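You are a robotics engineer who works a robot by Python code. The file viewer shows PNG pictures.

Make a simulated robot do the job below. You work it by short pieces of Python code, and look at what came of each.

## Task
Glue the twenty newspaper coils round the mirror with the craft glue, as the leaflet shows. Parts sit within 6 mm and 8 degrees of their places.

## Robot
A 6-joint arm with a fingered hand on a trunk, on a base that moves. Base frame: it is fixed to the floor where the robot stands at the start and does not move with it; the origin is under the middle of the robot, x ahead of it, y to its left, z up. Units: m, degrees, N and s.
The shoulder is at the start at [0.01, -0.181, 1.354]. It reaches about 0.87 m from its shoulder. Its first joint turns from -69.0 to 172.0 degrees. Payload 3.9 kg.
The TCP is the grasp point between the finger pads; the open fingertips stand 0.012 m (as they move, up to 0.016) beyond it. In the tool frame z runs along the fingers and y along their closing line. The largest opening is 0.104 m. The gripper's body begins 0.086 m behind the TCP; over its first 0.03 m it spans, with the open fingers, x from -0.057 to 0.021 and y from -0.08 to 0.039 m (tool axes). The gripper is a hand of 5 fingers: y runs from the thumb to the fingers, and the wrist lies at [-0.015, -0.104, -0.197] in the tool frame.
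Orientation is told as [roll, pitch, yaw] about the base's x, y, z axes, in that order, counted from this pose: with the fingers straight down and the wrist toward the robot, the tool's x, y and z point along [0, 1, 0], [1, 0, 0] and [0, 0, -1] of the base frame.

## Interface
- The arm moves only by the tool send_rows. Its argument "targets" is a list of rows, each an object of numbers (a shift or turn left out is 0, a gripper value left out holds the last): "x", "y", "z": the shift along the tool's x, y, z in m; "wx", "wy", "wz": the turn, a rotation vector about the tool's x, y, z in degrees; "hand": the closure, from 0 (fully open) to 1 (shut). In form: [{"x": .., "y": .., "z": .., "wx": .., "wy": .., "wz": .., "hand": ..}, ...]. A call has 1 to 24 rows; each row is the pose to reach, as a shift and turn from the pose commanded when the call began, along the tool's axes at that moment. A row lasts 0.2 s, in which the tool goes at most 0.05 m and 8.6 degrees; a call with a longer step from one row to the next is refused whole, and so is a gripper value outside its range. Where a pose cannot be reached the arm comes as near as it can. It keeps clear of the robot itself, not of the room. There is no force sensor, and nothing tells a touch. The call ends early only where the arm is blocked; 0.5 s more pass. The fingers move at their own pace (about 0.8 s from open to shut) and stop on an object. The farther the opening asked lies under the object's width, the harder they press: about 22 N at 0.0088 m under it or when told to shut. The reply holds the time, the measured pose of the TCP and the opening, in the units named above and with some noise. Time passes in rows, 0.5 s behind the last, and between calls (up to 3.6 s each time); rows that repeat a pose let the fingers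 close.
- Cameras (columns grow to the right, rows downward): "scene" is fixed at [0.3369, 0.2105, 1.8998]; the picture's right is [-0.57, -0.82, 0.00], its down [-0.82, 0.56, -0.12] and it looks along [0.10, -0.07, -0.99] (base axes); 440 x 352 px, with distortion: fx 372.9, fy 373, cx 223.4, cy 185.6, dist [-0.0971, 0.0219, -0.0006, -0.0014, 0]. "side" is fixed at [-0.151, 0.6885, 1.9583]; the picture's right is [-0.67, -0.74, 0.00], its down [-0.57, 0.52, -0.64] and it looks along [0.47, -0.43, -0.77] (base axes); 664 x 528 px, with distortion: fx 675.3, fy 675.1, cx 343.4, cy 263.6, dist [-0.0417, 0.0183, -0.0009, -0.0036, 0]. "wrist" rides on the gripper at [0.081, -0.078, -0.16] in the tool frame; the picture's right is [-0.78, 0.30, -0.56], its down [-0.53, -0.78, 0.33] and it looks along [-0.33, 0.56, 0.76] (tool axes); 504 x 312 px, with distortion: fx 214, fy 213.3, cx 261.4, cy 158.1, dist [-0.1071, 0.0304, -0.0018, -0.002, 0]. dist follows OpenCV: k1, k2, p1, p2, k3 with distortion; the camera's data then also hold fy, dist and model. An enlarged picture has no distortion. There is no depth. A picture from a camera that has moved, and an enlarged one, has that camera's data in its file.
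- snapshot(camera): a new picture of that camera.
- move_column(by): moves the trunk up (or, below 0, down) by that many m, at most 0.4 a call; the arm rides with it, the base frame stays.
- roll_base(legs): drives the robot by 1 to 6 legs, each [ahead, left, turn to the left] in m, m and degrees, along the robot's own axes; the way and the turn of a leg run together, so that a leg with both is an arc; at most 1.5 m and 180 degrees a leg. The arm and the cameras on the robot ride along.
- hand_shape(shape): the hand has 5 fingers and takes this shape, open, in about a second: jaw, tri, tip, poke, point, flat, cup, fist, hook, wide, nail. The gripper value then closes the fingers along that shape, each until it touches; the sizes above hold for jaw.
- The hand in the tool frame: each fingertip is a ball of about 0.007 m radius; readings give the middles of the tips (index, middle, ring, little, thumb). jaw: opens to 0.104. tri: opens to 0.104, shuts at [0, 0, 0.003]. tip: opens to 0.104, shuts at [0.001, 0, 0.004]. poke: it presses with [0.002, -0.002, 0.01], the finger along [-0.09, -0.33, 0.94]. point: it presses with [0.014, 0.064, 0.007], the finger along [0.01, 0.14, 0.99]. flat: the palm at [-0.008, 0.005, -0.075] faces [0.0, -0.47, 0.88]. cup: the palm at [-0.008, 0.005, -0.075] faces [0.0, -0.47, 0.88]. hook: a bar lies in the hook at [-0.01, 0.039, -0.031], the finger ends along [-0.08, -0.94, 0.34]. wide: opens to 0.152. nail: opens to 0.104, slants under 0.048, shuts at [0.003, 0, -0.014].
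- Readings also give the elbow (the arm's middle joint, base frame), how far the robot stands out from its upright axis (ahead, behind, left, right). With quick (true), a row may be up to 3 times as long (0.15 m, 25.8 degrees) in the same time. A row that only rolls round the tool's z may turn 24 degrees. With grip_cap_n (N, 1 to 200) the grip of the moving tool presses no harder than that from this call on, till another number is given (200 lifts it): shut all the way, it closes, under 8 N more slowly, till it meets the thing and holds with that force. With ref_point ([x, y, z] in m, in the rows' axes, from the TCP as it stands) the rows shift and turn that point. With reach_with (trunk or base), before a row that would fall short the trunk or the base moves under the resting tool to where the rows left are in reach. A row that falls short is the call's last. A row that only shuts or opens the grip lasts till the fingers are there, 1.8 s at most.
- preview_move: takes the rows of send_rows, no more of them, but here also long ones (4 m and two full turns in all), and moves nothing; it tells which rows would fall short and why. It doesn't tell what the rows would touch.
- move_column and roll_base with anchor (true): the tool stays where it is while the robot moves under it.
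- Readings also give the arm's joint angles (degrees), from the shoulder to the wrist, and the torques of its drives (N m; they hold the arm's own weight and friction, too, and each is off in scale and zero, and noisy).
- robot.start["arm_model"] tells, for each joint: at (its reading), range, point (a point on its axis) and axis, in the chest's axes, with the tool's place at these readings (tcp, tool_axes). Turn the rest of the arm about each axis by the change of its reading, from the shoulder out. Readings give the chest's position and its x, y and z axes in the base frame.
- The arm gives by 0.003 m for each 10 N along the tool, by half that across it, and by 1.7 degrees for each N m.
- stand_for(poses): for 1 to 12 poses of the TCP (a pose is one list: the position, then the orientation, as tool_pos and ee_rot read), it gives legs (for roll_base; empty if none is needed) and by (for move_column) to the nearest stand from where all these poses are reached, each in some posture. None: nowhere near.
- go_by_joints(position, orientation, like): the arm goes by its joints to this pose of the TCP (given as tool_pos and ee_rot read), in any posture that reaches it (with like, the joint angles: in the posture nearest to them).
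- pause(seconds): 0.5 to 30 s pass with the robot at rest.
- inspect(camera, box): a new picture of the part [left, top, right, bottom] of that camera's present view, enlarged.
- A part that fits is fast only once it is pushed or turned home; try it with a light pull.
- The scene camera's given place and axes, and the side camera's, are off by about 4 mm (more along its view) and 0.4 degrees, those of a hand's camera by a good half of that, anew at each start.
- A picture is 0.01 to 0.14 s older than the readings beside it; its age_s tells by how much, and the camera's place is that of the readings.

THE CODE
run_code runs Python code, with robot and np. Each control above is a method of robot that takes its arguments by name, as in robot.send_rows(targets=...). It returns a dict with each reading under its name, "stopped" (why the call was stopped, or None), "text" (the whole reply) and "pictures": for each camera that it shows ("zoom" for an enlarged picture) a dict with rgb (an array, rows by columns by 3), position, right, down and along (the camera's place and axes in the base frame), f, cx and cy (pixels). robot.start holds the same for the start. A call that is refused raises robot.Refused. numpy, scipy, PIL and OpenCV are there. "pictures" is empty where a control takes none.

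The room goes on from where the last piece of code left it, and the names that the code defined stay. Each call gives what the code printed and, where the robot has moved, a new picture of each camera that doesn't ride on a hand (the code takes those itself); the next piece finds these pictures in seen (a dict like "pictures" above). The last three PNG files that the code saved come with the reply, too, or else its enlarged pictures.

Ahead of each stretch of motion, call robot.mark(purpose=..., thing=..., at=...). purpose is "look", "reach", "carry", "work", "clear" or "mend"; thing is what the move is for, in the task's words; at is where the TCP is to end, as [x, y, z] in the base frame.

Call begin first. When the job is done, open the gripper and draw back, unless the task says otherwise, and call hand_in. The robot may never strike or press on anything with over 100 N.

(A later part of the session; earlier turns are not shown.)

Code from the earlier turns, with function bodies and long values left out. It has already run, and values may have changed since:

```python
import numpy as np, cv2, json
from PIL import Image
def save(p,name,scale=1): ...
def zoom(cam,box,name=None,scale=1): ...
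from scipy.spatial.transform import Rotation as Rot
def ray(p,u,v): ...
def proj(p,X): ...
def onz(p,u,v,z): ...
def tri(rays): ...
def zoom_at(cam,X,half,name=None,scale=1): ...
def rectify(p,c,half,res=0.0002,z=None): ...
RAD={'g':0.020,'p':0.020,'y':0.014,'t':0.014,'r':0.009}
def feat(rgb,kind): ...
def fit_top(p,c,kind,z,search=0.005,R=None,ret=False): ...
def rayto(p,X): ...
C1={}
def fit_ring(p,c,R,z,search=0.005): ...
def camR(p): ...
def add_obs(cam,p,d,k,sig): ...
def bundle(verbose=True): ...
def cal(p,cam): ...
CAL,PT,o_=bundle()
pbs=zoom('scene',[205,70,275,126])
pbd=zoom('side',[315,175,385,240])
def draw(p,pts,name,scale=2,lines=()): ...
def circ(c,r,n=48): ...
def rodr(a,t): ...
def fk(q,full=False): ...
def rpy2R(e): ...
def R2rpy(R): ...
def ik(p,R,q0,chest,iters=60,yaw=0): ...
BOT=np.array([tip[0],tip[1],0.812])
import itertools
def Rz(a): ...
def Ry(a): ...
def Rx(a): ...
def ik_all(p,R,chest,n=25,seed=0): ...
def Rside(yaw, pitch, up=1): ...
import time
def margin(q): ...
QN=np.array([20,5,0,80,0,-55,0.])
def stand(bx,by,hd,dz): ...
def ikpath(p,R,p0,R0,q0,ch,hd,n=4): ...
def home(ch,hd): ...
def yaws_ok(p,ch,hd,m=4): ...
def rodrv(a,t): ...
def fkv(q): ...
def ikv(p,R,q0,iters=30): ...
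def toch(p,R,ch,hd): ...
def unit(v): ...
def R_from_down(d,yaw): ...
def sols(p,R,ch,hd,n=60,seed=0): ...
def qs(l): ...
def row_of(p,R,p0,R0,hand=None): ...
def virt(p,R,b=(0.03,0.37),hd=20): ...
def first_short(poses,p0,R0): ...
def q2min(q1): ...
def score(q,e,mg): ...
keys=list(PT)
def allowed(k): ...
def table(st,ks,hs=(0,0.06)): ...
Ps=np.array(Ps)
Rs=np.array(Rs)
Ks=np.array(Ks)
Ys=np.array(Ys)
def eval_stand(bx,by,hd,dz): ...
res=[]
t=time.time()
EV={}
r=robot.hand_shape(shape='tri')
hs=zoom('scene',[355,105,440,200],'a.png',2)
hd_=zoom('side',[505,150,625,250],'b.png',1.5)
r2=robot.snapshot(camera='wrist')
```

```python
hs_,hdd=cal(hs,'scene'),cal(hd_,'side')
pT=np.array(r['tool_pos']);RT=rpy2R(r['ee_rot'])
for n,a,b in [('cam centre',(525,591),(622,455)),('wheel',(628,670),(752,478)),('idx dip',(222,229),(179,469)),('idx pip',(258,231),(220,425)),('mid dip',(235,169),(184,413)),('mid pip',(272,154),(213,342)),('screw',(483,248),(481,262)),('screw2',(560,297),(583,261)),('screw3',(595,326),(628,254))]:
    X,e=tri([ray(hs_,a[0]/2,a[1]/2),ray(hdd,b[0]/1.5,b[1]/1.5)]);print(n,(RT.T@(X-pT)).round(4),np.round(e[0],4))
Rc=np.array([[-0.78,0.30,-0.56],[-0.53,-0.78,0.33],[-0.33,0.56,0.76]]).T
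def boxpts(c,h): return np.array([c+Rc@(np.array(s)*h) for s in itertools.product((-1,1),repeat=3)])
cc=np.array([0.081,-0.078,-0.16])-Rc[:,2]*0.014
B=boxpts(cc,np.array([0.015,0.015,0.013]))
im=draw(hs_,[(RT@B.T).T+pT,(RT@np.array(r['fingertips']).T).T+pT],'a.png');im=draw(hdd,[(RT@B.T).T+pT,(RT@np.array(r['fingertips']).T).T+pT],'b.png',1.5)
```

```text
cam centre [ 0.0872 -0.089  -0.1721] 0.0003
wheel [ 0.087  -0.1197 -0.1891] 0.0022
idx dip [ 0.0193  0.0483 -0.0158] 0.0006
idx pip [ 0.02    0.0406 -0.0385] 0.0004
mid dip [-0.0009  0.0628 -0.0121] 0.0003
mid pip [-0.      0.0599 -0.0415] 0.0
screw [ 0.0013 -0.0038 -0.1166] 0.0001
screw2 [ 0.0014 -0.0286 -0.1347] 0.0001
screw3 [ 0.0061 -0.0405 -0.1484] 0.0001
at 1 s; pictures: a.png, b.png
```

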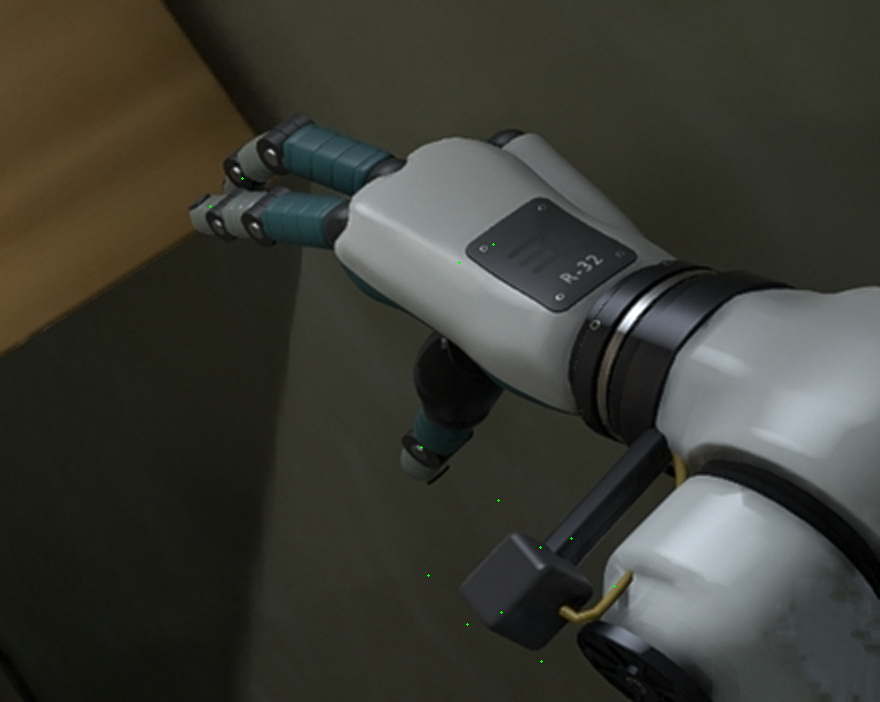

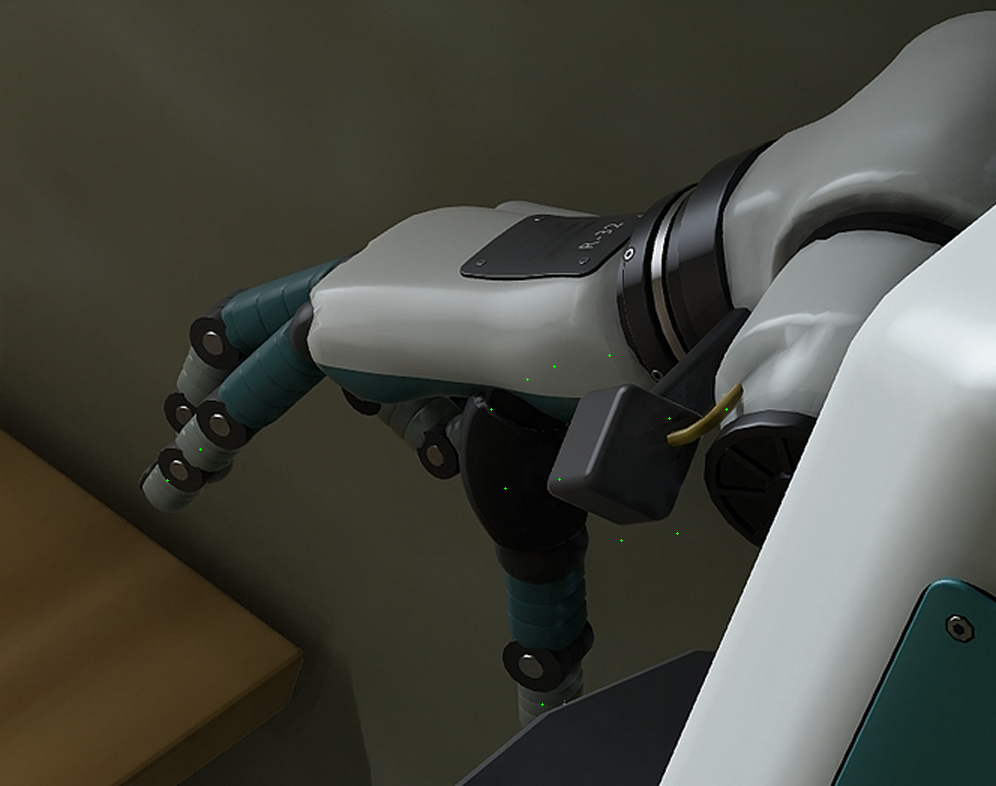

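```python
th=np.radians(18);nT=np.array([np.cos(th),0,-np.sin(th)]);tipT=nT*0.069
camT=np.array([0.087,-0.089,-0.172])
v=tipT-camT;m=unit(v-nT*(v@nT))
for a in (25,30,35,40):
    d=nT*np.cos(np.radians(a))+m*np.sin(np.radians(a));print(a,d.round(3),'cam clearance',round(v@d-0.017,4))
for ST,ks in [((-0.02,0.45,22,0),[k for k in keys if k not in('y3','y4','t4','t2')]),((0.02,0.30,12,0),['y3','y4','t4','t2','p4','O4','O7','O5','O6']),((0.0,0.28,22,0),['y3','y4','t4','t2','p4','O4','O7','O5','O6'])]:
    table(ST,ks,(0,0.05))
    ch=stand(*ST);hd=ST[2]
    for yaw in (-20,-10,0): print('grasp',yaw,qs(sols(BOT+[0,0,0.056],Rside(yaw,18,1),ch,hd)))
```

```text
25 [0.971 0.231 0.057] cam clearance -0.0087
30 [0.953 0.273 0.131] cam clearance 0.0066
35 [0.928 0.313 0.204] cam clearance 0.0218
40 [0.895 0.351 0.276] cam clearance 0.0366
       -90  -80  -70  -60  -50  -40  -30  -20  -10    0   10   20   30   40   50   60   70   80   90  100  110  120
I0      7*  14*  20*  21*  21*  22*  24*  26*  30*  32*  35*  37*  38*  39*  37*  34*  30*  24*  15*    .    .    .
I1      7   11    9    8    8    8    9   12   15   19   23*  28*  32*  35*  37*  38*  35*  31   25   18     .    .
I2      0*    .    .    .    .    .    .    .    .    .   2*   8*  15*  23*  30*  35*  36*  32*  27*  21*  16*  11 
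I3       .    .    .    .    .    .    .    .    .    .    .    .   6   12   19   24   30   33   27   21*  15*   9 
I4       .    .    .    .    .    .    .    .    .   0*   7*  15*  23*  29*  30*  32*  34*  37*  33*  26*  18*  11 
I5      8    9    2     .    .   1    5   10   16   22   30*  31*  31*  32*  34*  36*  39*  43   36   28   20   12 
I6     11*  16*  21*  22*  19*  15*  17*  22*  27*  33*  35*  34*  34*  36*  39*  44*  44*  40*  32*  24*  17*  10 
I7     16   20*  24*  27*  28*  29*  31*  32*  35   37   36   36   37   39   41   38   34   29   23   15*    .    .
O0       .    .   6*  14*  18   19   20   22   25   28   30   32*  35   34   31   27   22   12     .    .    .    .
O1      0    3    1     .    .    .    .   0*   2*   6   11   16   21   27   31   32   34*  32   27   21   11     .
O2       .    .    .    .    .    .    .    .    .    .    .    .    .   0    9   19   27   30   25   20   14*   9 
O3       .    .    .    .    .    .    .    .    .    .    .    .   3   11   19   25*  29*  32*  30   23   16    9 
O4       .    .    .    .    .    .    .   0    6   13   21   25*  25   25   26   28   30   33   36   33*  24*  15 
O5      8   13   13   11   13   17   22*  27*  33*  33   33   30   30   30   33   37   43*  46   38   30   21   13 
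O6     15   19   24*  29   33   35   35   35   36   36   34*  33*  34*  36   41   39   35   30   24   16     .    .
O7       .  10   17   22   26   29   32   33*  35   35   34   35   36   34   31   27*  20*   6*    .    .    .    .
g1      6*  11*  17*  24*  30*  30*  29*  28*  28*  26*  20*  12*   5*   0*    .   5*  18*  31*  44*  38*  29*  21 
g2     15*  21*  28*  34*  28*  21*  11*    .    .    .    .    .    .    .    .  11*  27*  35*  32*  30*  23*  17 
g3      2*  13*  18*  23*  26*  28*  29*  26*  23*  22*  24*  21*  11*    .    .    .    .    .    .    .    .    .
g4       .    .  10*  15*  18*  20*  21*  18*  18*  13*    .    .    .    .    .    .    .    .    .    .    .    .
p1     11*  16*  21*  27*  33*  40*  40*  38*  32*  26*  22*  18*  16*  17*  23*  32*  40*  36*  32*  26*  17*  10 
p2     11*  18*  23*  27*  30*  32*  34*  32*  29*  27*  26*  28*  28*  23*  12*    .    .    .    .    .    .    .
p3     25*  31*  37*  41*  40*  32*  24*  15*   6*    .    .   0*  13*  25*  20*    .    .    .    .    .    .    .
p4     34*  37*  32*  24*  14*    .    .    .    .    .    .    .    .    .    .    .    .    .    .    .    .    .
r1     20*  23*  28*  32*  36*  38*  40*  38*  34*  31*  30*  30*  32*  36*  32*  27*  20*    .    .    .    .    .
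r2     18*  22*  27*  32*  37*  41*  42*  37*  32*  29*  27*  27*  29*  34*  34*  29*  22*  12*    .    .    .    .
r3     20*  25*  31*  37*  42*  41*  34*  27*  22*  17*  13*  12*  17*  25*  28*  22*  11*    .    .    .    .    .
r4     15*  20*  25*  32*  39*  44*  38*  31*  24*  18*  11*   7*   7*  13*  23*  35*  31*  27*  21*  13*    .    .
t1       .    .    .   6*  13*  17*  19*  21   22   21   19   12     .    .    .    .    .    .    .    .    .    .
t3      9*  15*  21*  29*  32*  31*  26*  20*  14*    .    .    .    .    .    .   7*  19*  32*  41*  37*  28*  20 
y1       .    .   7*  14*  19*  23*  25*  27*  28*  28*  28*  26*  22*  14*    .    .    .    .    .    .    .    .
y2     19*  24*  27*  29*  31*  25*  18*  13*   8*   8*  14*  12*    .    .    .    .    .    .    .    .    .    .
grasp -20 22 33 39 124 51 6
grasp -10 18 32 18 -88 -37 -137 | 13 36 47 127 43 5
grasp 0 13 36 22 -101 -29 -124 | 8 39 50 125 34 8
       -90  -80  -70  -60  -50  -40  -30  -20  -10    0   10   20   30   40   50   60   70   80   90  100  110  120
y3      9*  10*  12*  15*  20*  25*  28*  27*  27*  27*  27*  24*  21*  20*  23*  30*  39*  43*  36*  27*  19*  10 
y4     13*  19*  26*  30*  29*  28*  23*  17*  10*    .    .    .    .    .   2*  12*  25*  38*  41*  32*  23*  16 
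t4     11*  17*  23*  30*  28*  26*  26*  26*  23*  19*  11*   2*    .    .    .  10*  24*  38*  42*  33*  24*  16 
t2       .    .   2*  11*  15   18   20   22   22   20   16     .    .    .    .    .    .    .    .    .    .    .
p4     15*  21*  27*  33*  40*  38*  37*  30*  24*  19*  13*  10*  11*  17*  27*  38*  38*  34*  28*  20*  12*   5 
O4       .    .    .    .    .    .    .    .    .    .    .    .    .    .    .    .    .    .    .    .    .    .
O7       .    .    .    .    .    .    .    .    .    .    .    .   3    8   13   18*  22*  17*    .    .    .    .
O5       .    .    .    .    .    .    .    .    .    .    .    .    .    .    .   2   12*  19   18   13    7    2 
O6       .    .    .    .    .    .    .    .    .    .    .   0*   7*  14   19   24   28   27   22   17   13*  10 
grasp -20 23 8 31 -85 -59 -158 | 19 11 60 111 63 -6
grasp -10 15 11 41 -87 -50 -160 | 13 14 68 115 54 -10
grasp 0 10 15 47 -90 -39 -158 | 8 18 72 120 44 -13
       -90  -80  -70  -60  -50  -40  -30  -20  -10    0   10   20   30   40   50   60   70   80   90  100  110  120
y3      5*  11*  17*  23*  29*  27*  26*  26*  26*  22*  18*   9*    .    .    .    .   8*  23*  37*  43*  33*  24 
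y4     11*  18*  25*  25*  18*  10*    .    .    .    .    .    .    .    .    .    .    .    .  13*  25*  33*  31 
t4      6*  13*  20*  26*  25*  24*  19*  12*   1*    .    .    .    .    .    .    .    .    .  20*  29*  36*  31 
t2       .   1*  11*  17*  21   23   25   26   24   24   23   17     .    .    .    .    .    .    .    .    .    .
p4     12*  18*  25*  33*  35*  29*  23*  16*    .    .    .    .    .    .   4*  15*  28*  37*  34*  31*  23*  17 
O4       .    .    .    .    .    .    .    .    .    .    .    .    .    .    .    .    .    .   1   10*  11*   6 
O7       .    .    .   2    0    0    0    1*   3    6   10   14   19   25   28   29*  27*  22*  13     .    .    .
O5       .    .    .    .    .    .    .    .    .    .    .    .    .   3   10   16   20*  29   26   20   14    8 
O6      3    0     .    .    .    .    .    .   0    4    8*  14*  20*  27   33   35   37   32   27   22   16*  12 
grasp -20 18 13 36 -75 -64 -159 | 15 18 62 119 70 -4
grasp -10 11 16 45 -77 -55 -161 | 8 21 70 122 62 -7
grasp 0 3 25 74 125 52 -8 | 5 19 50 -79 -45 -160
at 1 s; pictures: none, as the robot has not moved
```

```python
def leg_to(cur,tg):
    dh=tg[2]-cur[2];d=Rz(-cur[2]-dh/2)@np.array([tg[0]-cur[0],tg[1]-cur[1],0])
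    s=np.sinc(np.radians(dh)/2/np.pi);return [float(d[0]/s),float(d[1]/s),float(dh)]
leg=leg_to((0,0,0),(-0.025,0.45,22));print(leg)
robot.mark(purpose='reach',thing='craft glue',at=[0.634,-0.035,0.868])
r=robot.roll_base(legs=[leg]);print(r['text'])
w=robot.snapshot(camera='wrist')['pictures']['wrist'];save(w,'c.png',2)
print({k:v for k,v in w.items() if k!='rgb'})
```

```text
[0.06170171128924012, 0.4492572157636097, 22.0]
time_s: 4.2
tool_pos: [0.3249, 0.3137, 0.9398]
ee_rot: [0.1, -0.1, 22.1]
opening: 0.1022
shape: tri
fingertips: [[0.0079, 0.0573, 0.0032], [-0.0088, 0.059, 0.0039], [-0.0245, -0.0082, -0.0553], [-0.0357, -0.0081, -0.0613], [0.0, -0.06, 0.0018]]
joint angles: [-32.6, 17.0, 0.0, 140.6, 6.2, -70.2, 13.9]
joint torques: [0.4, 3.72, 0.17, 7.89, -0.78, 0.72, -0.06]
elbow: [-0.0477, 0.1445, 1.074]
trunk travel left (down, up): [-0.457, 0.0]
robot x, y, heading: [-0.0266, 0.4578, 22.2]
stands out: [0.349, 0.286, 0.284, 0.343]
chest position: [-0.0542, 0.4405, 1.3525]
chest axes: [[0.9266, 0.376, 0.0009], [-0.376, 0.9266, 0.0016], [-0.0002, -0.0018, 1.0]]
{'position': array([0.2216, 0.3602, 1.1   ]), 'right': array([ 0.5667, -0.6095,  0.5544]), 'down': array([-0.5189, -0.7866, -0.3344]), 'along': array([ 0.64  , -0.0982, -0.7621]), 'f': 214.0, 'cx': 261.4, 'cy': 158.1, 'fy': 213.3, 'dist': array([-0.1071,  0.0304, -0.0018, -0.002 ,  0.    ]), 'model': 'radial', 'age_s': 0.044}
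at 4 s; pictures: scene, side, c.png
```

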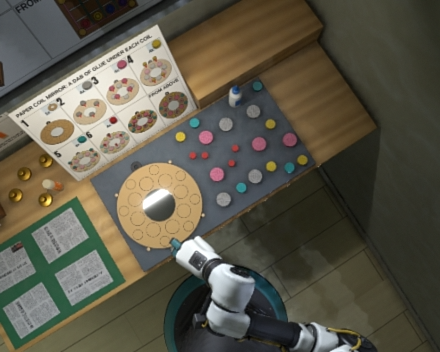

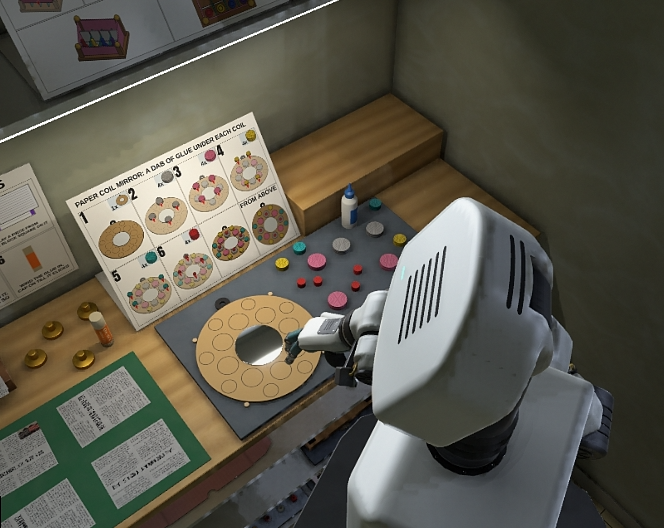

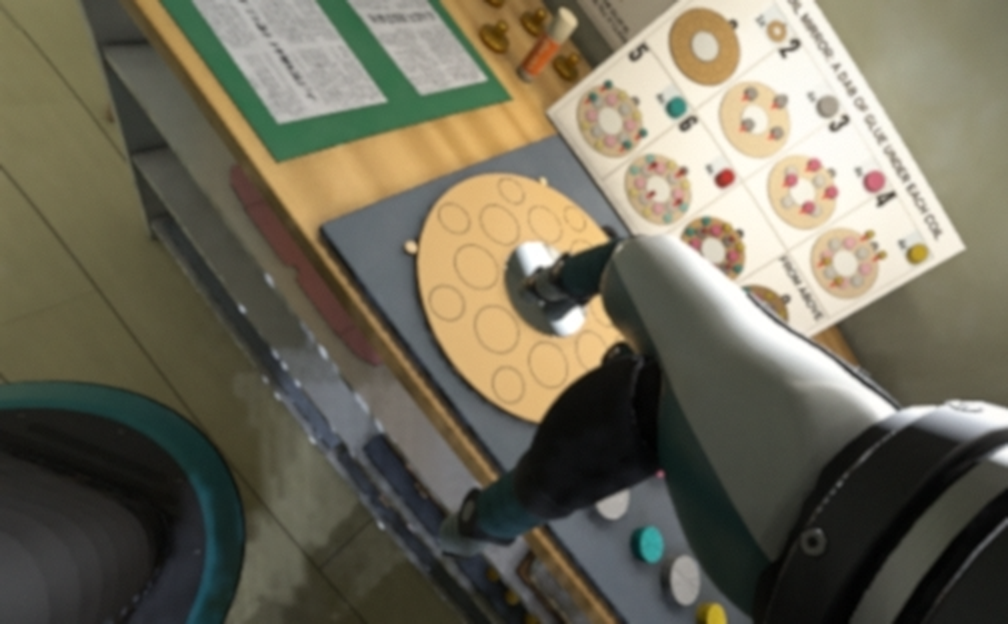

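```python
def wzoom(w,X,half=42):
    u,v=proj(w,X)[0];H,W=312,504;hh=half*H/W
    u=np.clip(u,half,W-half);v=np.clip(v,hh,H-hh)
    return zoom('wrist',[int(u-half),int(v-hh),int(u+half),int(v+hh)])
def wrist_obs(w,ks,show=None):
    ims=[]
    for k in ks:
        pz=wzoom(w,PT[k]);pc=cal(pz,'wrist')
        if k[0] in 'IO': f=fit_ring(pc,PT[k],0.0205 if k[0]=='I' else 0.0145,PT[k][2],0.005)
        else: f=fit_top(pc,PT[k],k[0],PT[k][2],0.005)
        print(k,((f[0]-PT[k])*1e3).round(1),round(f[1],4),round(f[2],1))
        ok=f[2]>(25 if k[0] in 'IO' else 6)
        if ok:
            uv=proj(pc,f[0])[0];add_obs('wrist',pz,ray(pz,*uv)[1],k,0.0013)
        ims.append(rectify(pc,f[0],0.03,0.0004))
    if show: Image.fromarray(np.hstack(ims)).save(show)
wrist_obs(w,['O1','O2','O3','O4','I2','I3','I4','I5','t3','g2'],'a.png')
CAL,PT,o_=bundle()
print({k:PT[k].round(4).tolist() for k in ('I0','I4','g1','g4')})
cs,cd=cal(pbs,'scene'),cal(pbd,'side')
tip,e=tri([ray(cs,391.5/2,205/2),ray(cd,460/1.4,97/1.4)]);print('tip',tip,e)
```

```text
O1 [-0.6  1.4  0. ] 0.0145 88.9
O2 [-0.9  1.5  0. ] 0.0145 99.9
O3 [-0.6  1.1  0. ] 0.0145 99.7
O4 [-0.4  0.9  0. ] 0.0145 99.7
I2 [-0.5  1.2  0. ] 0.0204 97.7
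I3 [-0.3  1.3  0. ] 0.0205 97.6
I4 [-0.3  1.3  0. ] 0.0205 100.0
I5 [-0.2  1.   0. ] 0.0205 97.3
t3 [ 0.5 -0.6  0. ] 0.0142 10.8
g2 [ 0.7 -1.3  0. ] 0.0202 11.4
scene [-0.3 -0.6 -2.2] [-0.05 -0.13  0.07]
side [ 0.8  2.2 -4.2] [-0.2  -0.22 -0.47]
wrist [0.6 0.3 1. ] [ 0.06 -0.1   0.26]
z [0.8238 0.8171] sd [0.0027 0.0027 0.0027 0.0018 0.0026 0.0018] cost 14.626969391680767 90
{'I0': [0.5763, 0.3242, 0.8171], 'I4': [0.429, 0.3303, 0.8171], 'g1': [0.4101, 0.1636, 0.8238], 'g4': [0.5764, -0.0597, 0.8238]}
tip [ 0.63560489 -0.03442132  0.93637993] [np.float64(6.786873898595359e-06), np.float64(6.786873898682743e-06)]
at 4 s; pictures: a.png
```

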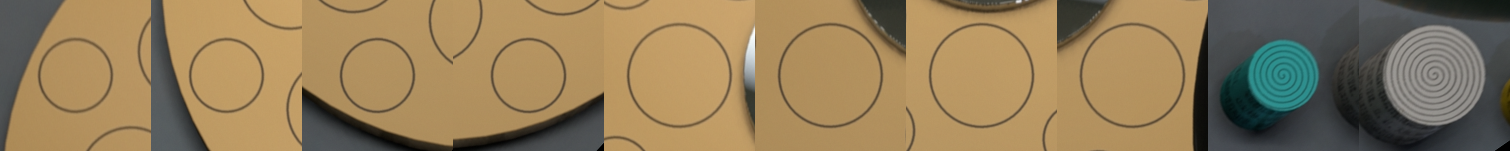

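```python
BOT=np.array([tip[0],tip[1],tip[2]-0.125]);print(BOT)
class S: pass
def upd(r):
    S.r=r;S.pm=np.array(r['tool_pos'],float);S.Rm=rpy2R(r['ee_rot']);S.q=np.array(r['joint angles'],float)
    S.ch=np.array(r['chest position'],float);A=np.array(r['chest axes'],float).T;U,_,Vt=np.linalg.svd(A);S.Rc=U@Vt
upd(r);S.p=S.pm.copy();S.R=S.Rm.copy()
def fkw(q):
    p,R=fk(q);return S.Rc@p+S.ch,S.Rc@R
def ikw(p,R,q0):
    q,e=ik(S.Rc.T@(np.array(p)-S.ch),S.Rc.T@R,q0,np.zeros(3),60,0);return q,e
def jdet(q):
    pp,RR,pts,axs=fk(q,True);J=np.vstack([np.cross(axs,pp-pts).T,0.3*axs.T]);return np.linalg.det(J)*1e3,np.linalg.svd(J)[1][-1]
print(fkw(S.q)[0]-S.pm)
HP=np.array([[0.008,0.058,0.003,.008],[-0.009,0.06,0.004,.008],[0,-0.06,0.002,.008],[0.087,-0.089,-0.172,.018],[-0.043,0.02,-0.04,.009],[-0.047,0.02,-0.078,.012],[-0.035,-0.03,-0.12,.022],[0.012,0.04,-0.04,.012],[-0.005,0.06,-0.04,.011],[0,-0.05,-0.06,.02],[-0.015,-0.06,-0.14,.033],[-0.015,-0.104,-0.197,.04]])
def lowest(p,R,q=None,extra=()):
    P=np.vstack([HP]+[np.array(e)[None] for e in extra]);X=(R@P[:,:3].T).T+p;z=X[:,2]-P[:,3];i=z.argmin();return z[i],i,X[i]
YG=-12;Rg=Rside(YG,18,1);pg=BOT+[0,0,0.057]
fwd=np.array([np.cos(np.radians(YG)),np.sin(np.radians(YG)),0])
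ppre=pg-fwd*0.09+[0,0,0.06]
qg,e=ikw(pg,Rg,[13,36,0,47,127,43,5]);qpre,e2=ikw(ppre,Rg,qg);print(qs([qg,qpre]),e,e2)
for s in np.linspace(0,1,11):
    q=S.q+(qpre-S.q)*s;p,R=fkw(q);print(round(s,1),p.round(3),np.round(lowest(p,R)[0],3),np.round(jdet(q),3))
dT=unit([0.928,0.313,0.204])
Rd=R_from_down(dT,25);pdn=PT['I0']+[0,0,0.05]-Rd@tipT
qd,e=ikw(pdn,Rd,[0,25,0,70,-70,45,-20]);ql,e2=ikw(pg-fwd*0.03+[0,0,0.07],Rg,qg);print(qs([ql,qd]),e,e2)
for s in np.linspace(0,1,11):
    q=ql+(qd-ql)*s;p,R=fkw(q);print(round(s,1),p.round(3),np.round(lowest(p,R)[0],3),np.round(jdet(q),3),(R@nT).round(2))
```

```text
[ 0.63560489 -0.03442132  0.81137993]
[0.00005951 0.00330375 0.00044373]
17 36 43 125 43 5 | -14 49 87 149 67 1 4.595689097910759e-08 6.853527123674551e-06
0.0 [0.325 0.317 0.94 ] 0.928 [-0.193  0.054]
0.1 [0.346 0.365 0.93 ] 0.913 [-0.245  0.07 ]
0.2 [0.367 0.399 0.933] 0.908 [-0.278  0.087]
0.3 [0.395 0.414 0.946] 0.915 [-0.264  0.076]
0.4 [0.432 0.406 0.962] 0.928 [-0.188  0.041]
0.5 [0.476 0.375 0.975] 0.941 [-0.049  0.009]
0.6 [0.521 0.32  0.981] 0.944 [0.132 0.021]
0.7 [0.559 0.245 0.977] 0.933 [0.325 0.05 ]
0.8 [0.579 0.158 0.965] 0.923 [0.499 0.076]
0.9 [0.576 0.067 0.947] 0.906 [0.634 0.097]
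1.0 [ 0.548 -0.016  0.928] 0.891 [0.72  0.105]
-2 47 75 148 59 -5 | 7 30 60 -70 52 -16 1.5067336586887201e-07 1.2483598055731825e-07
0.0 [ 0.606 -0.028  0.938] 0.901 [0.721 0.098] [ 0. -0.  1.]
0.1 [ 0.621 -0.038  0.985] 0.936 [0.694 0.081] [-0.05  0.34  0.94]
0.2 [ 0.634 -0.027  1.032] 0.934 [0.645 0.067] [-0.11  0.64  0.76]
0.3 [0.644 0.004 1.073] 0.939 [0.589 0.057] [-0.19  0.85  0.49]
0.4 [0.65  0.052 1.102] 0.948 [0.548 0.052] [-0.26  0.95  0.17]
0.5 [0.651 0.111 1.114] 0.959 [0.542 0.053] [-0.32  0.93 -0.18]
0.6 [0.649 0.175 1.108] 0.957 [0.579 0.059] [-0.38  0.78 -0.49]
0.7 [0.641 0.238 1.082] 0.933 [0.649 0.07 ] [-0.41  0.53 -0.74]
0.8 [0.63  0.292 1.04 ] 0.913 [0.73  0.082] [-0.41  0.21 -0.89]
0.9 [0.615 0.333 0.985] 0.898 [0.796 0.09 ] [-0.38 -0.14 -0.91]
1.0 [0.598 0.357 0.924] 0.888 [0.831 0.091] [-0.31 -0.48 -0.82]
at 4 s; pictures: none, as the robot has not moved
```

```python
ppre=pg-fwd*0.095+[0,0,0.07]
qpre,e2=ikw(ppre,Rg,qg);print(qs([qpre]),e2)
robot.mark(purpose='reach',thing='craft glue',at=pg.round(4).tolist())
def gojoints(p,R,q):
    r=robot.go_by_joints(position=[float(v) for v in p],orientation=[float(v) for v in R2rpy(R)],like=[float(v) for v in q])
    upd(r);S.p=np.array(p,float);S.R=R.copy()
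    print('t',r['time_s'],'stopped',r['stopped'],'err',((S.pm-S.p)*1e3).round(1),np.degrees(Rot.from_matrix(S.Rm@S.R.T).as_rotvec()).round(1),qs([S.q]))
    return r
r=gojoints(ppre,Rg,qpre);print(r['text'])
w=robot.snapshot(camera='wrist')['pictures']['wrist']
draw(cal(w,'wrist'),[circ(BOT,0.018),circ(BOT+[0,0,0.075],0.018),[BOT+[0,0,0.125]]]+[circ(PT[k],RAD[k[0]]) for k in C1],'c.png',2.5);
```

```text
-16 51 89 151 69 1 6.252611637880862e-06
t 9.3 stopped None err [ 0.1  0.2 -1.3] [ 0.3 -0.2 -0. ] -16 51 91 151 70 1
time_s: 9.3
tool_pos: [0.5428, -0.0145, 0.9371]
ee_rot: [72.1, 0.3, -102.0]
opening: 0.1022
shape: tri
fingertips: [[0.0079, 0.0573, 0.0032], [-0.0088, 0.059, 0.0039], [-0.0245, -0.0082, -0.0553], [-0.0357, -0.0081, -0.0613], [0.0, -0.06, 0.0018]]
joint angles: [-16.4, 51.4, 0.0, 90.7, 150.9, 70.0, 1.2]
joint torques: [4.91, 14.01, 0.28, 4.98, -0.7, 0.23, -0.09]
elbow: [0.1199, 0.0389, 1.1472]
trunk travel left (down, up): [-0.457, 0.0]
robot x, y, heading: [-0.0266, 0.4577, 22.2]
stands out: [0.398, 0.286, 0.284, 0.71]
chest position: [-0.0526, 0.4368, 1.3529]
chest axes: [[0.9266, 0.376, 0.0003], [-0.376, 0.9266, 0.004], [0.0012, -0.0038, 1.0]]
at 9 s; pictures: scene, side, c.png
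```

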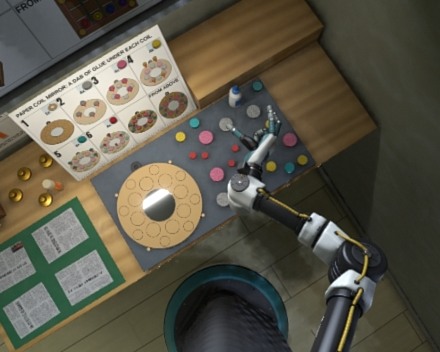

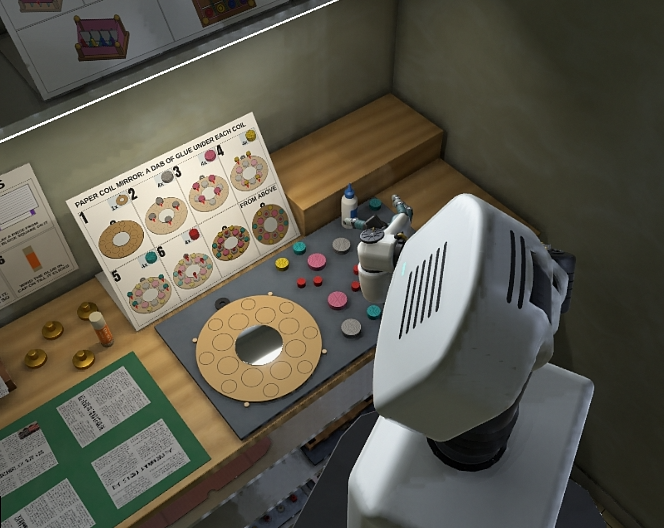

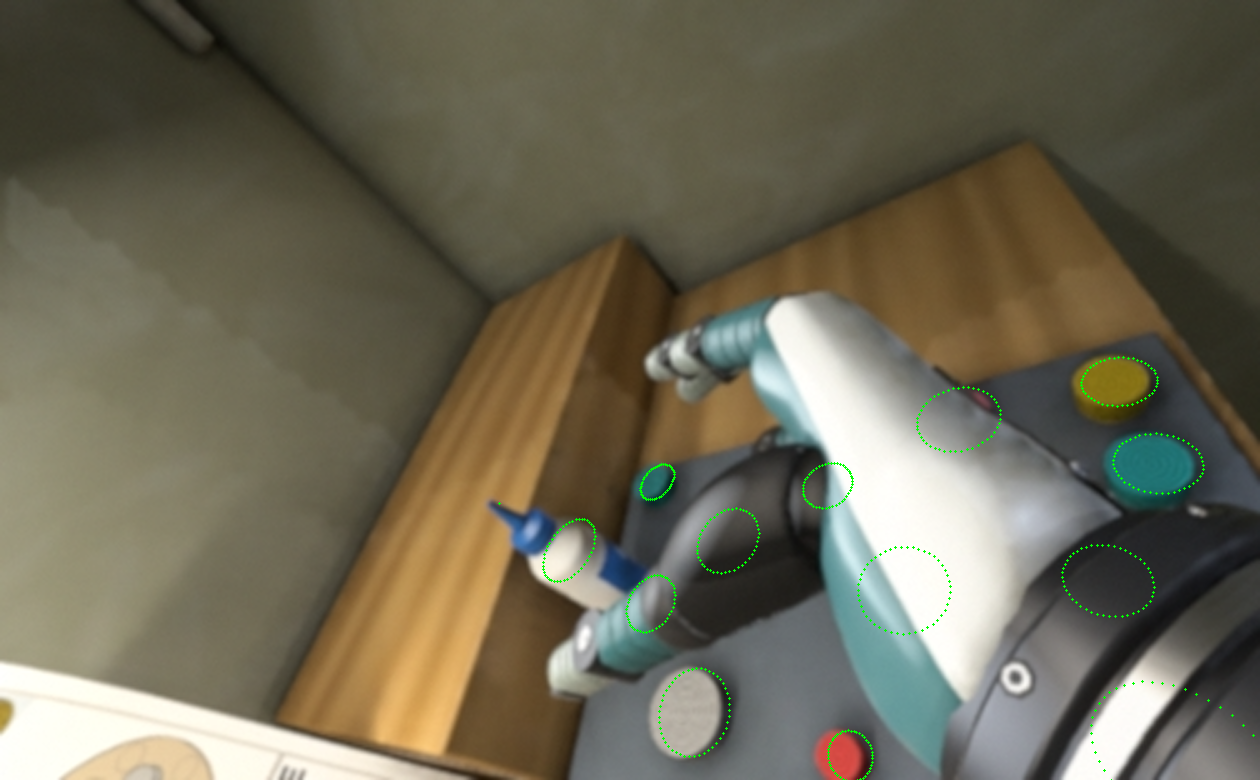

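```python
wrist_obs(w,['y4','t4','g3','r3','t2'],'a.png')
CAL,PT,o_=bundle()
print({k:PT[k].round(4).tolist() for k in ('I0','I4','g1','g4')})
cs,cd=cal(pbs,'scene'),cal(pbd,'side')
tip,e=tri([ray(cs,391.5/2,205/2),ray(cd,460/1.4,97/1.4)]);print('tip',tip,e)
BOT=np.array([tip[0],tip[1],tip[2]-0.125])
pz=wzoom(w,BOT+[0,0,0.07],48)
draw(cal(pz,'wrist'),[circ(BOT,0.018),circ(BOT+[0,0,0.075],0.018),[BOT+[0,0,0.125]]]+[circ(PT[k],RAD[k[0]]) for k in C1],'c.png',2.5);
```

```text
y4 [ 2.9 -0.8  0. ] 0.0142 10.2
t4 [ 2.9 -0.3  0. ] 0.0142 9.5
g3 [5.1 0.3 0. ] 0.0202 12.0
r3 [4.5 0.7 0. ] 0.0091 14.1
t2 [ 5.4 -0.9  0. ] 0.0142 8.5
scene [-0.7 -0.9 -4.7] [ 0.02 -0.15  0.07]
side [ 0.   0.7 -6. ] [-0.17 -0.23 -0.46]
wrist [ 2.6 -0.9  0.8] [ 0.09 -0.14  0.27]
z [0.8253 0.8186] sd [0.0022 0.0022 0.0017 0.001  0.0017 0.001 ] cost 16.79063419728452 95
{'I0': [0.5781, 0.3242, 0.8186], 'I4': [0.4307, 0.3303, 0.8186], 'g1': [0.4117, 0.1635, 0.8253], 'g4': [0.5783, -0.0601, 0.8253]}
tip [ 0.63735345 -0.03476206  0.93816147] [np.float64(2.955607861011536e-05), np.float64(2.9556078610058922e-05)]
at 9 s; pictures: a.png, c.png
```

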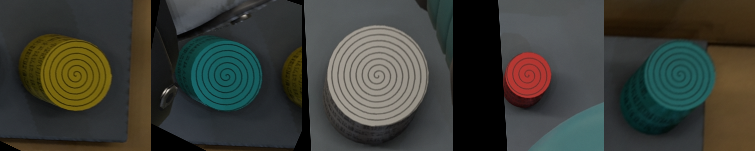

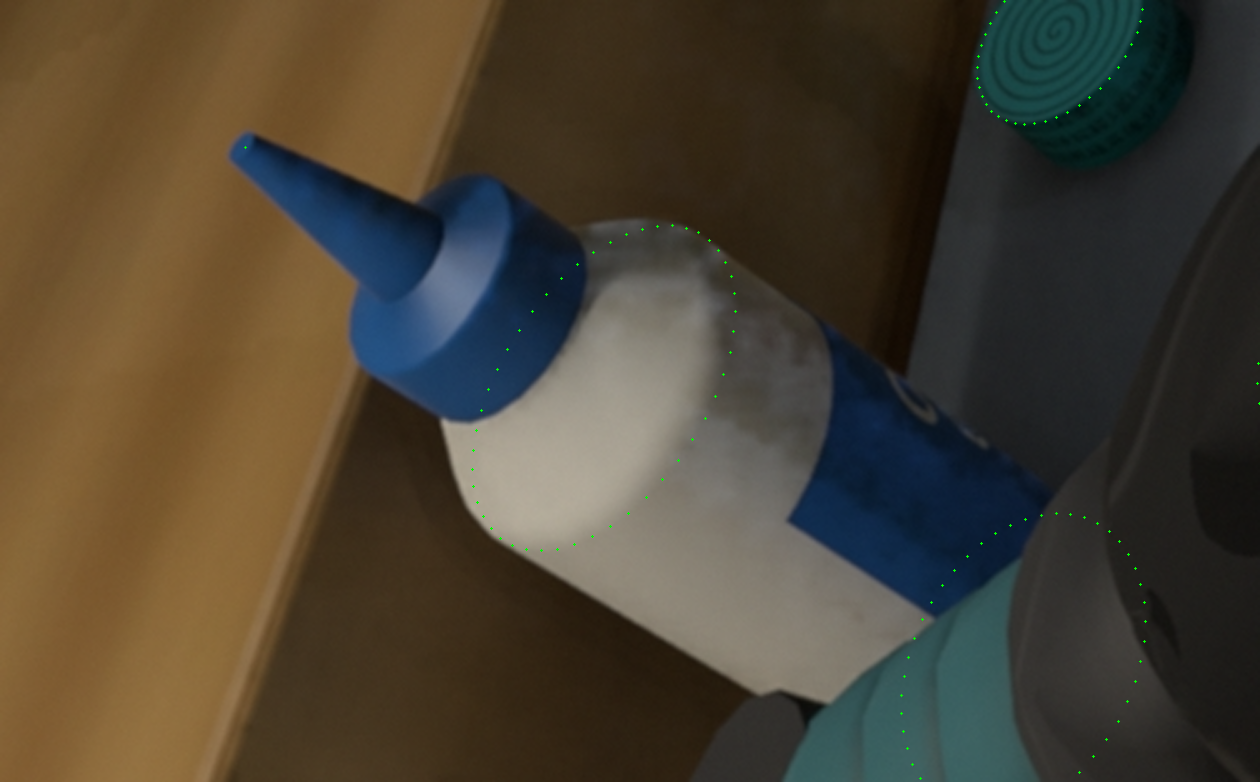

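```python
S.h=0.0
def slerp(Ra,Rb,s): return Rot.from_rotvec(Rot.from_matrix(Rb@Ra.T).as_rotvec()*s).as_matrix()@Ra
def ang(Ra,Rb): return np.degrees(np.linalg.norm(Rot.from_matrix(Rb@Ra.T).as_rotvec()))
def report(r):
    print('t %.1f'%r['time_s'],'stop',r['stopped'],'p',S.pm.round(4),'err',((S.pm-S.p)*1e3).round(1),np.degrees(Rot.from_matrix(S.Rm@S.R.T).as_rotvec()).round(1),'open',r['opening'],'q',qs([S.q]))
def send(poses,quiet=False,check=True,**kw):
    """poses: list of (p,R,hand or None), one per row"""
    if check:
        for i in range(0,len(poses),24):
            if i==0:
                j,tx=first_short([(p,R) for p,R,h in poses[:24]],S.p,S.R)
                if j is not None: raise RuntimeError('preview: '+tx[:400])
    for i in range(0,len(poses),24):
        ch=poses[i:i+24]
        r=robot.send_rows(targets=[row_of(p,R,S.p,S.R,h) for p,R,h in ch],**kw)
        upd(r);S.p=np.array(ch[-1][0],float);S.R=ch[-1][1].copy()
        for _,_,h in ch:
            if h is not None: S.h=h
        if not quiet: report(r)
        if r['stopped'] or np.linalg.norm(S.pm-S.p)>0.008:
            print(r['text']);raise RuntimeError('stopped or off')
    return r
def resample(P,Rl,vmax=0.04,wmax=7.5,a0=0.008,a1=0.004,acc=0.012):
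    """dense path -> indices of rows, with eased start and end (m per row)"""
    P=np.array(P);dl=np.linalg.norm(np.diff(P,axis=0),axis=1);da=np.array([ang(Rl[i],Rl[i+1]) for i in range(len(P)-1)])
    ds=np.maximum(dl,da*vmax/wmax);s=np.r_[0,np.cumsum(ds)];L=s[-1]
    v=np.minimum.reduce([np.full(len(s),vmax),np.sqrt(a0**2+2*acc*s),np.sqrt(a1**2+2*acc*0.6*(L-s))])
    T=np.r_[0,np.cumsum(ds/((v[1:]+v[:-1])/2))];n=max(1,int(np.ceil(T[-1])))
    u=np.interp(np.linspace(0,T[-1],n+1)[1:],T,np.arange(len(P)));out=[]
    for x in u:
        i=min(int(x),len(P)-2);f=x-i;out.append((P[i]*(1-f)+P[i+1]*f,slerp(Rl[i],Rl[i+1],f)))
    return out
def bez(cp,n=120):
    from math import comb
    cp=np.array(cp,float);t=np.linspace(0,1,n)[:,None];m=len(cp)-1
    return sum(comb(m,i)*t**i*(1-t)**(m-i)*cp[i] for i in range(m+1))
def with_hand(rows,h0,h1,f0=0.0,f1=0.6):
    n=len(rows);return [(p,R,float(h0+(h1-h0)*np.clip(((i+1)/n-f0)/(f1-f0),0,1))) for i,(p,R) in enumerate(rows)]
pg=BOT+[0,0,0.057]-Rg[:,2]*0.004
P=bez([S.p,pg-fwd*0.07+[0,0,0.02],pg-fwd*0.045+[0,0,0.004],pg])
rows=with_hand(resample(P,[Rg]*len(P),vmax=0.025),0,0.4,0,0.5)
print(len(rows))
r=send(rows,grip_cap_n=6);print(r['fingertips'])
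def look_bottle(name='c.png'):
    w=robot.snapshot(camera='wrist')['pictures']['wrist']
    pz=wzoom(w,S.pm+S.Rm@np.array([0.025,0,-0.01]),90);save(pz,name,2);return pz
pz=look_bottle()
zoom_at('scene',BOT+[-0.02,0,0.05],40,'a.png',2);
```

```text
7
t 12.0 stop None p [ 0.6346 -0.0337  0.8726] err [1.  0.3 1.2] [ 0.3 -0.2 -0. ] open 0.063 q 13 37 49 129 46 3
[[0.0092, 0.0381, 0.0041], [-0.009, 0.0382, 0.0039], [-0.0254, -0.0067, -0.0547], [-0.0356, -0.0077, -0.0622], [-0.0004, -0.0384, 0.0027]]
at 12 s; pictures: scene, side, c.png, a.png
```

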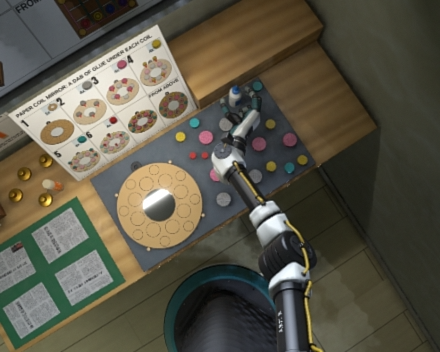

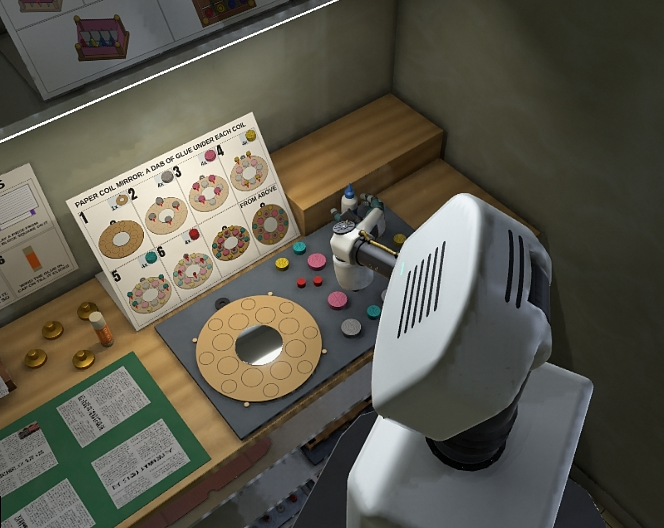

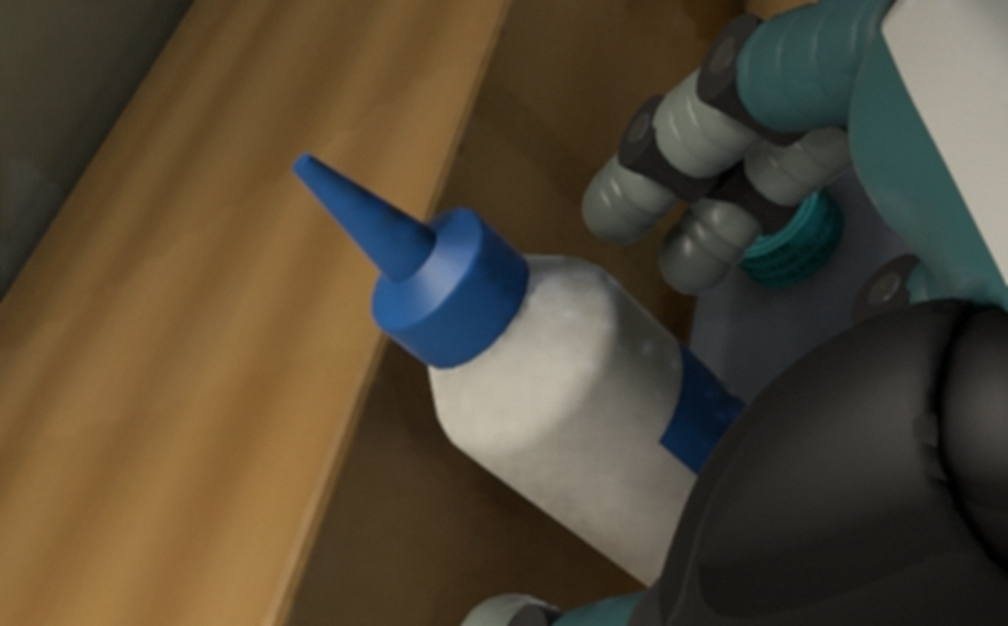

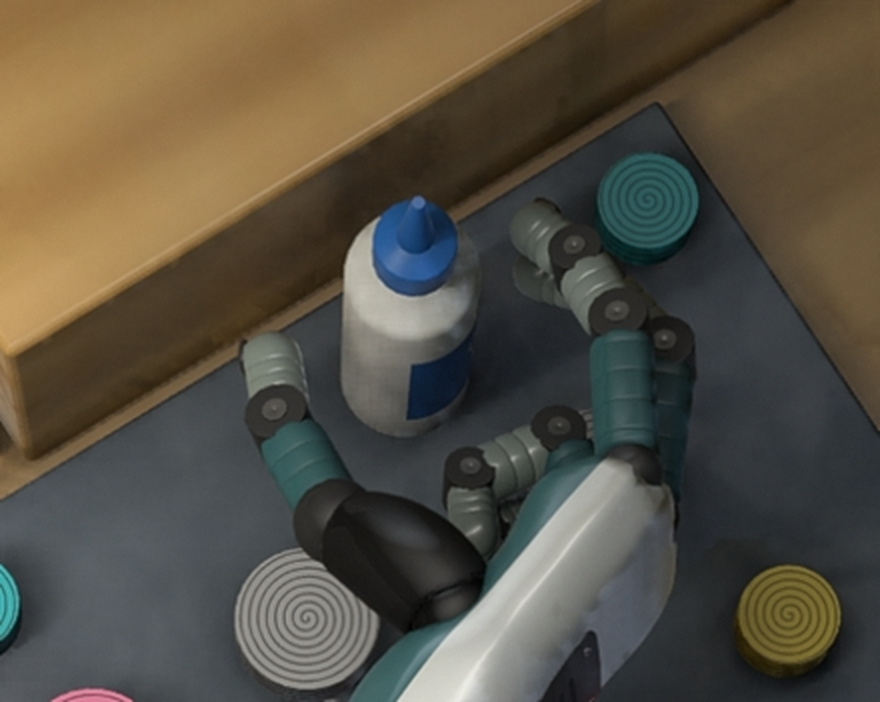

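```python
r=send([(S.p,S.R,1.0)],check=False,grip_cap_n=6);print(r['fingertips'])
pG=S.p.copy();pGm=S.pm.copy();RGm=S.Rm.copy()
pz=look_bottle('b.png')
def tipT_of(X): return S.Rm.T@(X-S.pm)
print('tip in tool',tipT_of(BOT+[0,0,0.125]))
if 0.028<r['opening']<0.04:
    robot.mark(purpose='carry',thing='craft glue',at=[0.59,0.35,0.89])
    P=bez([S.p,S.p+[0,0,0.03],S.p-fwd*0.02+[0,0,0.065]])
    r=send([(p,R,None) for p,R in resample(P,[Rg]*len(P),vmax=0.025,a0=0.005,a1=0.012)]);print(r['fingertips'])
    pz2=look_bottle('c.png')
```

```text
t 14.2 stop None p [ 0.6342 -0.0341  0.873 ] err [ 0.6 -0.1  1.6] [ 0.3 -0.1  0. ] open 0.0288 q 13 37 49 129 46 3
[[0.0096, 0.0198, 0.0044], [-0.009, 0.0207, 0.0041], [-0.0248, -0.0069, -0.061], [-0.036, -0.0075, -0.0663], [-0.0007, -0.0263, 0.0035]]
tip in tool [ 0.06296706 -0.00034923 -0.01707123]
t 16.2 stop None p [ 0.6127 -0.0304  0.9365] err [-1.4 -0.6  0.1] [ 0.3 -0.2 -0. ] open 0.0268 q -1 47 74 148 59 -6
[[0.0091, 0.0192, 0.0037], [-0.0093, 0.0202, 0.0045], [-0.0247, -0.0042, -0.0652], [-0.037, -0.0061, -0.0713], [0.0007, -0.0256, 0.0041]]
at 16 s; pictures: scene, side, b.png, c.png
```

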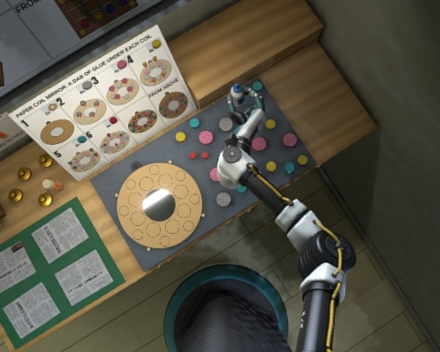

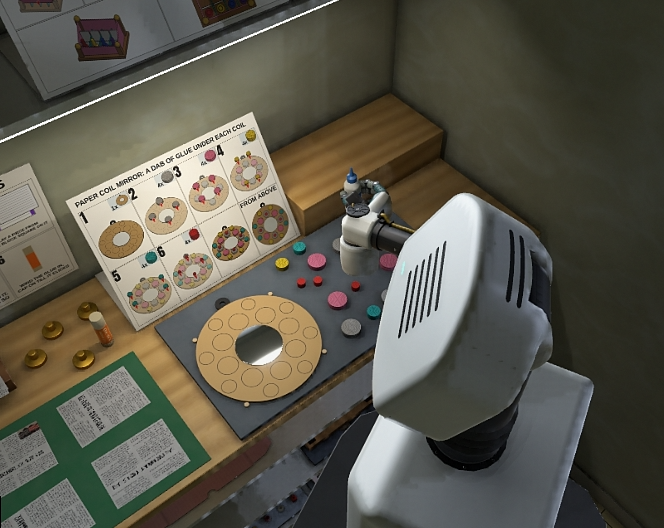

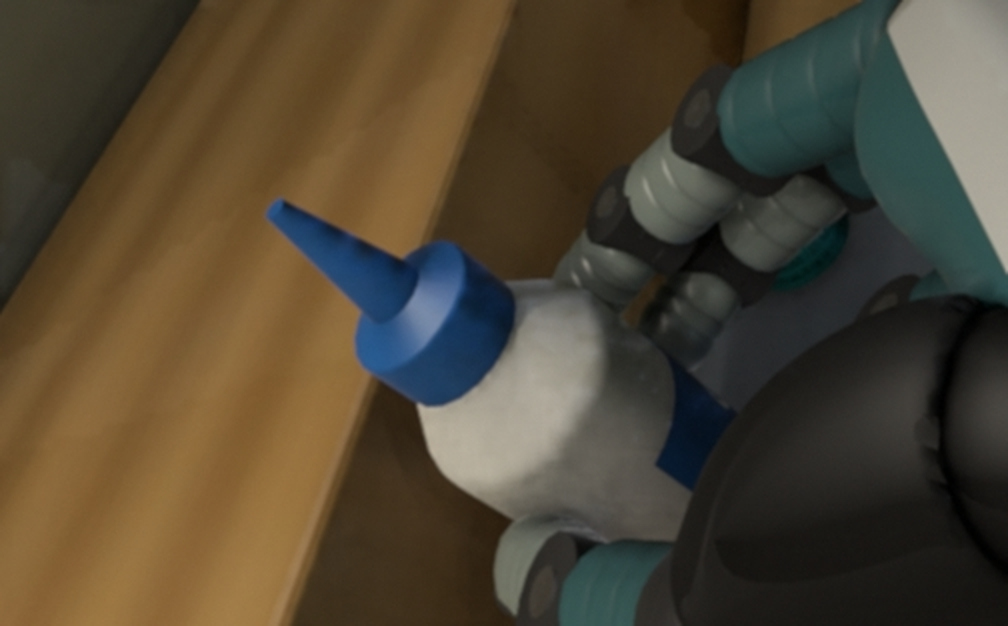

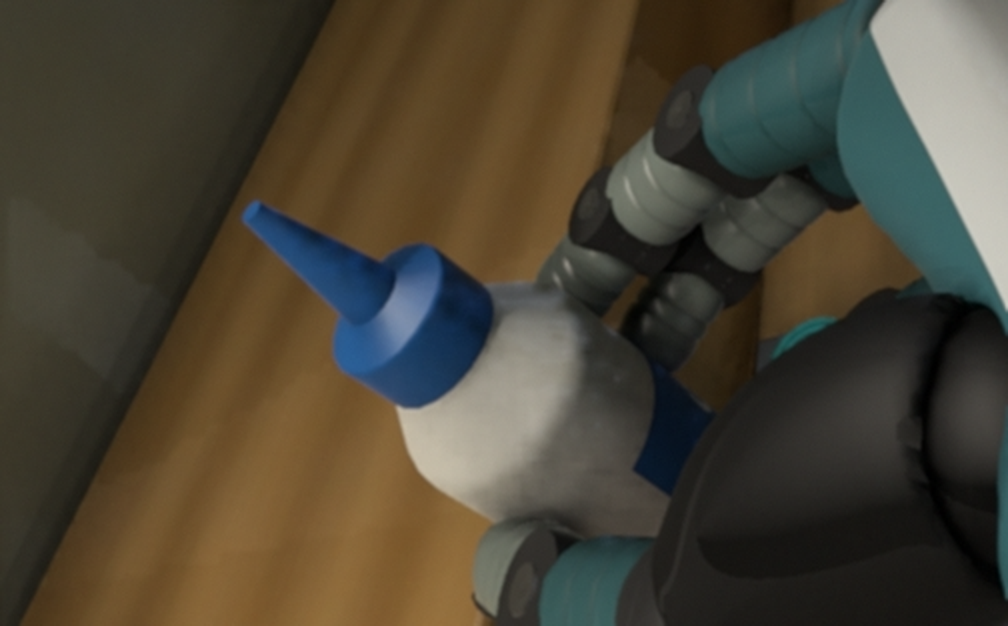

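```python
tT=np.array([0.063,-0.004,-0.017]);X=S.pm+S.Rm@tT
pa=zoom_at('scene',X-[0,0,0.04],36,'a.png',2);pb_=zoom_at('side',X-[0,0,0.04],55,'b.png',1.5)
print(proj(cal(pa,'scene'),X)*2,proj(cal(pb_,'side'),X)*1.5,proj(cal(pz2,'wrist'),X)*2)
```

```text
[[454.19332725 292.61601615]] [[532.63140239 252.19607083]] [[285.58597758 188.30322168]]
at 16 s; pictures: a.png, b.png
```

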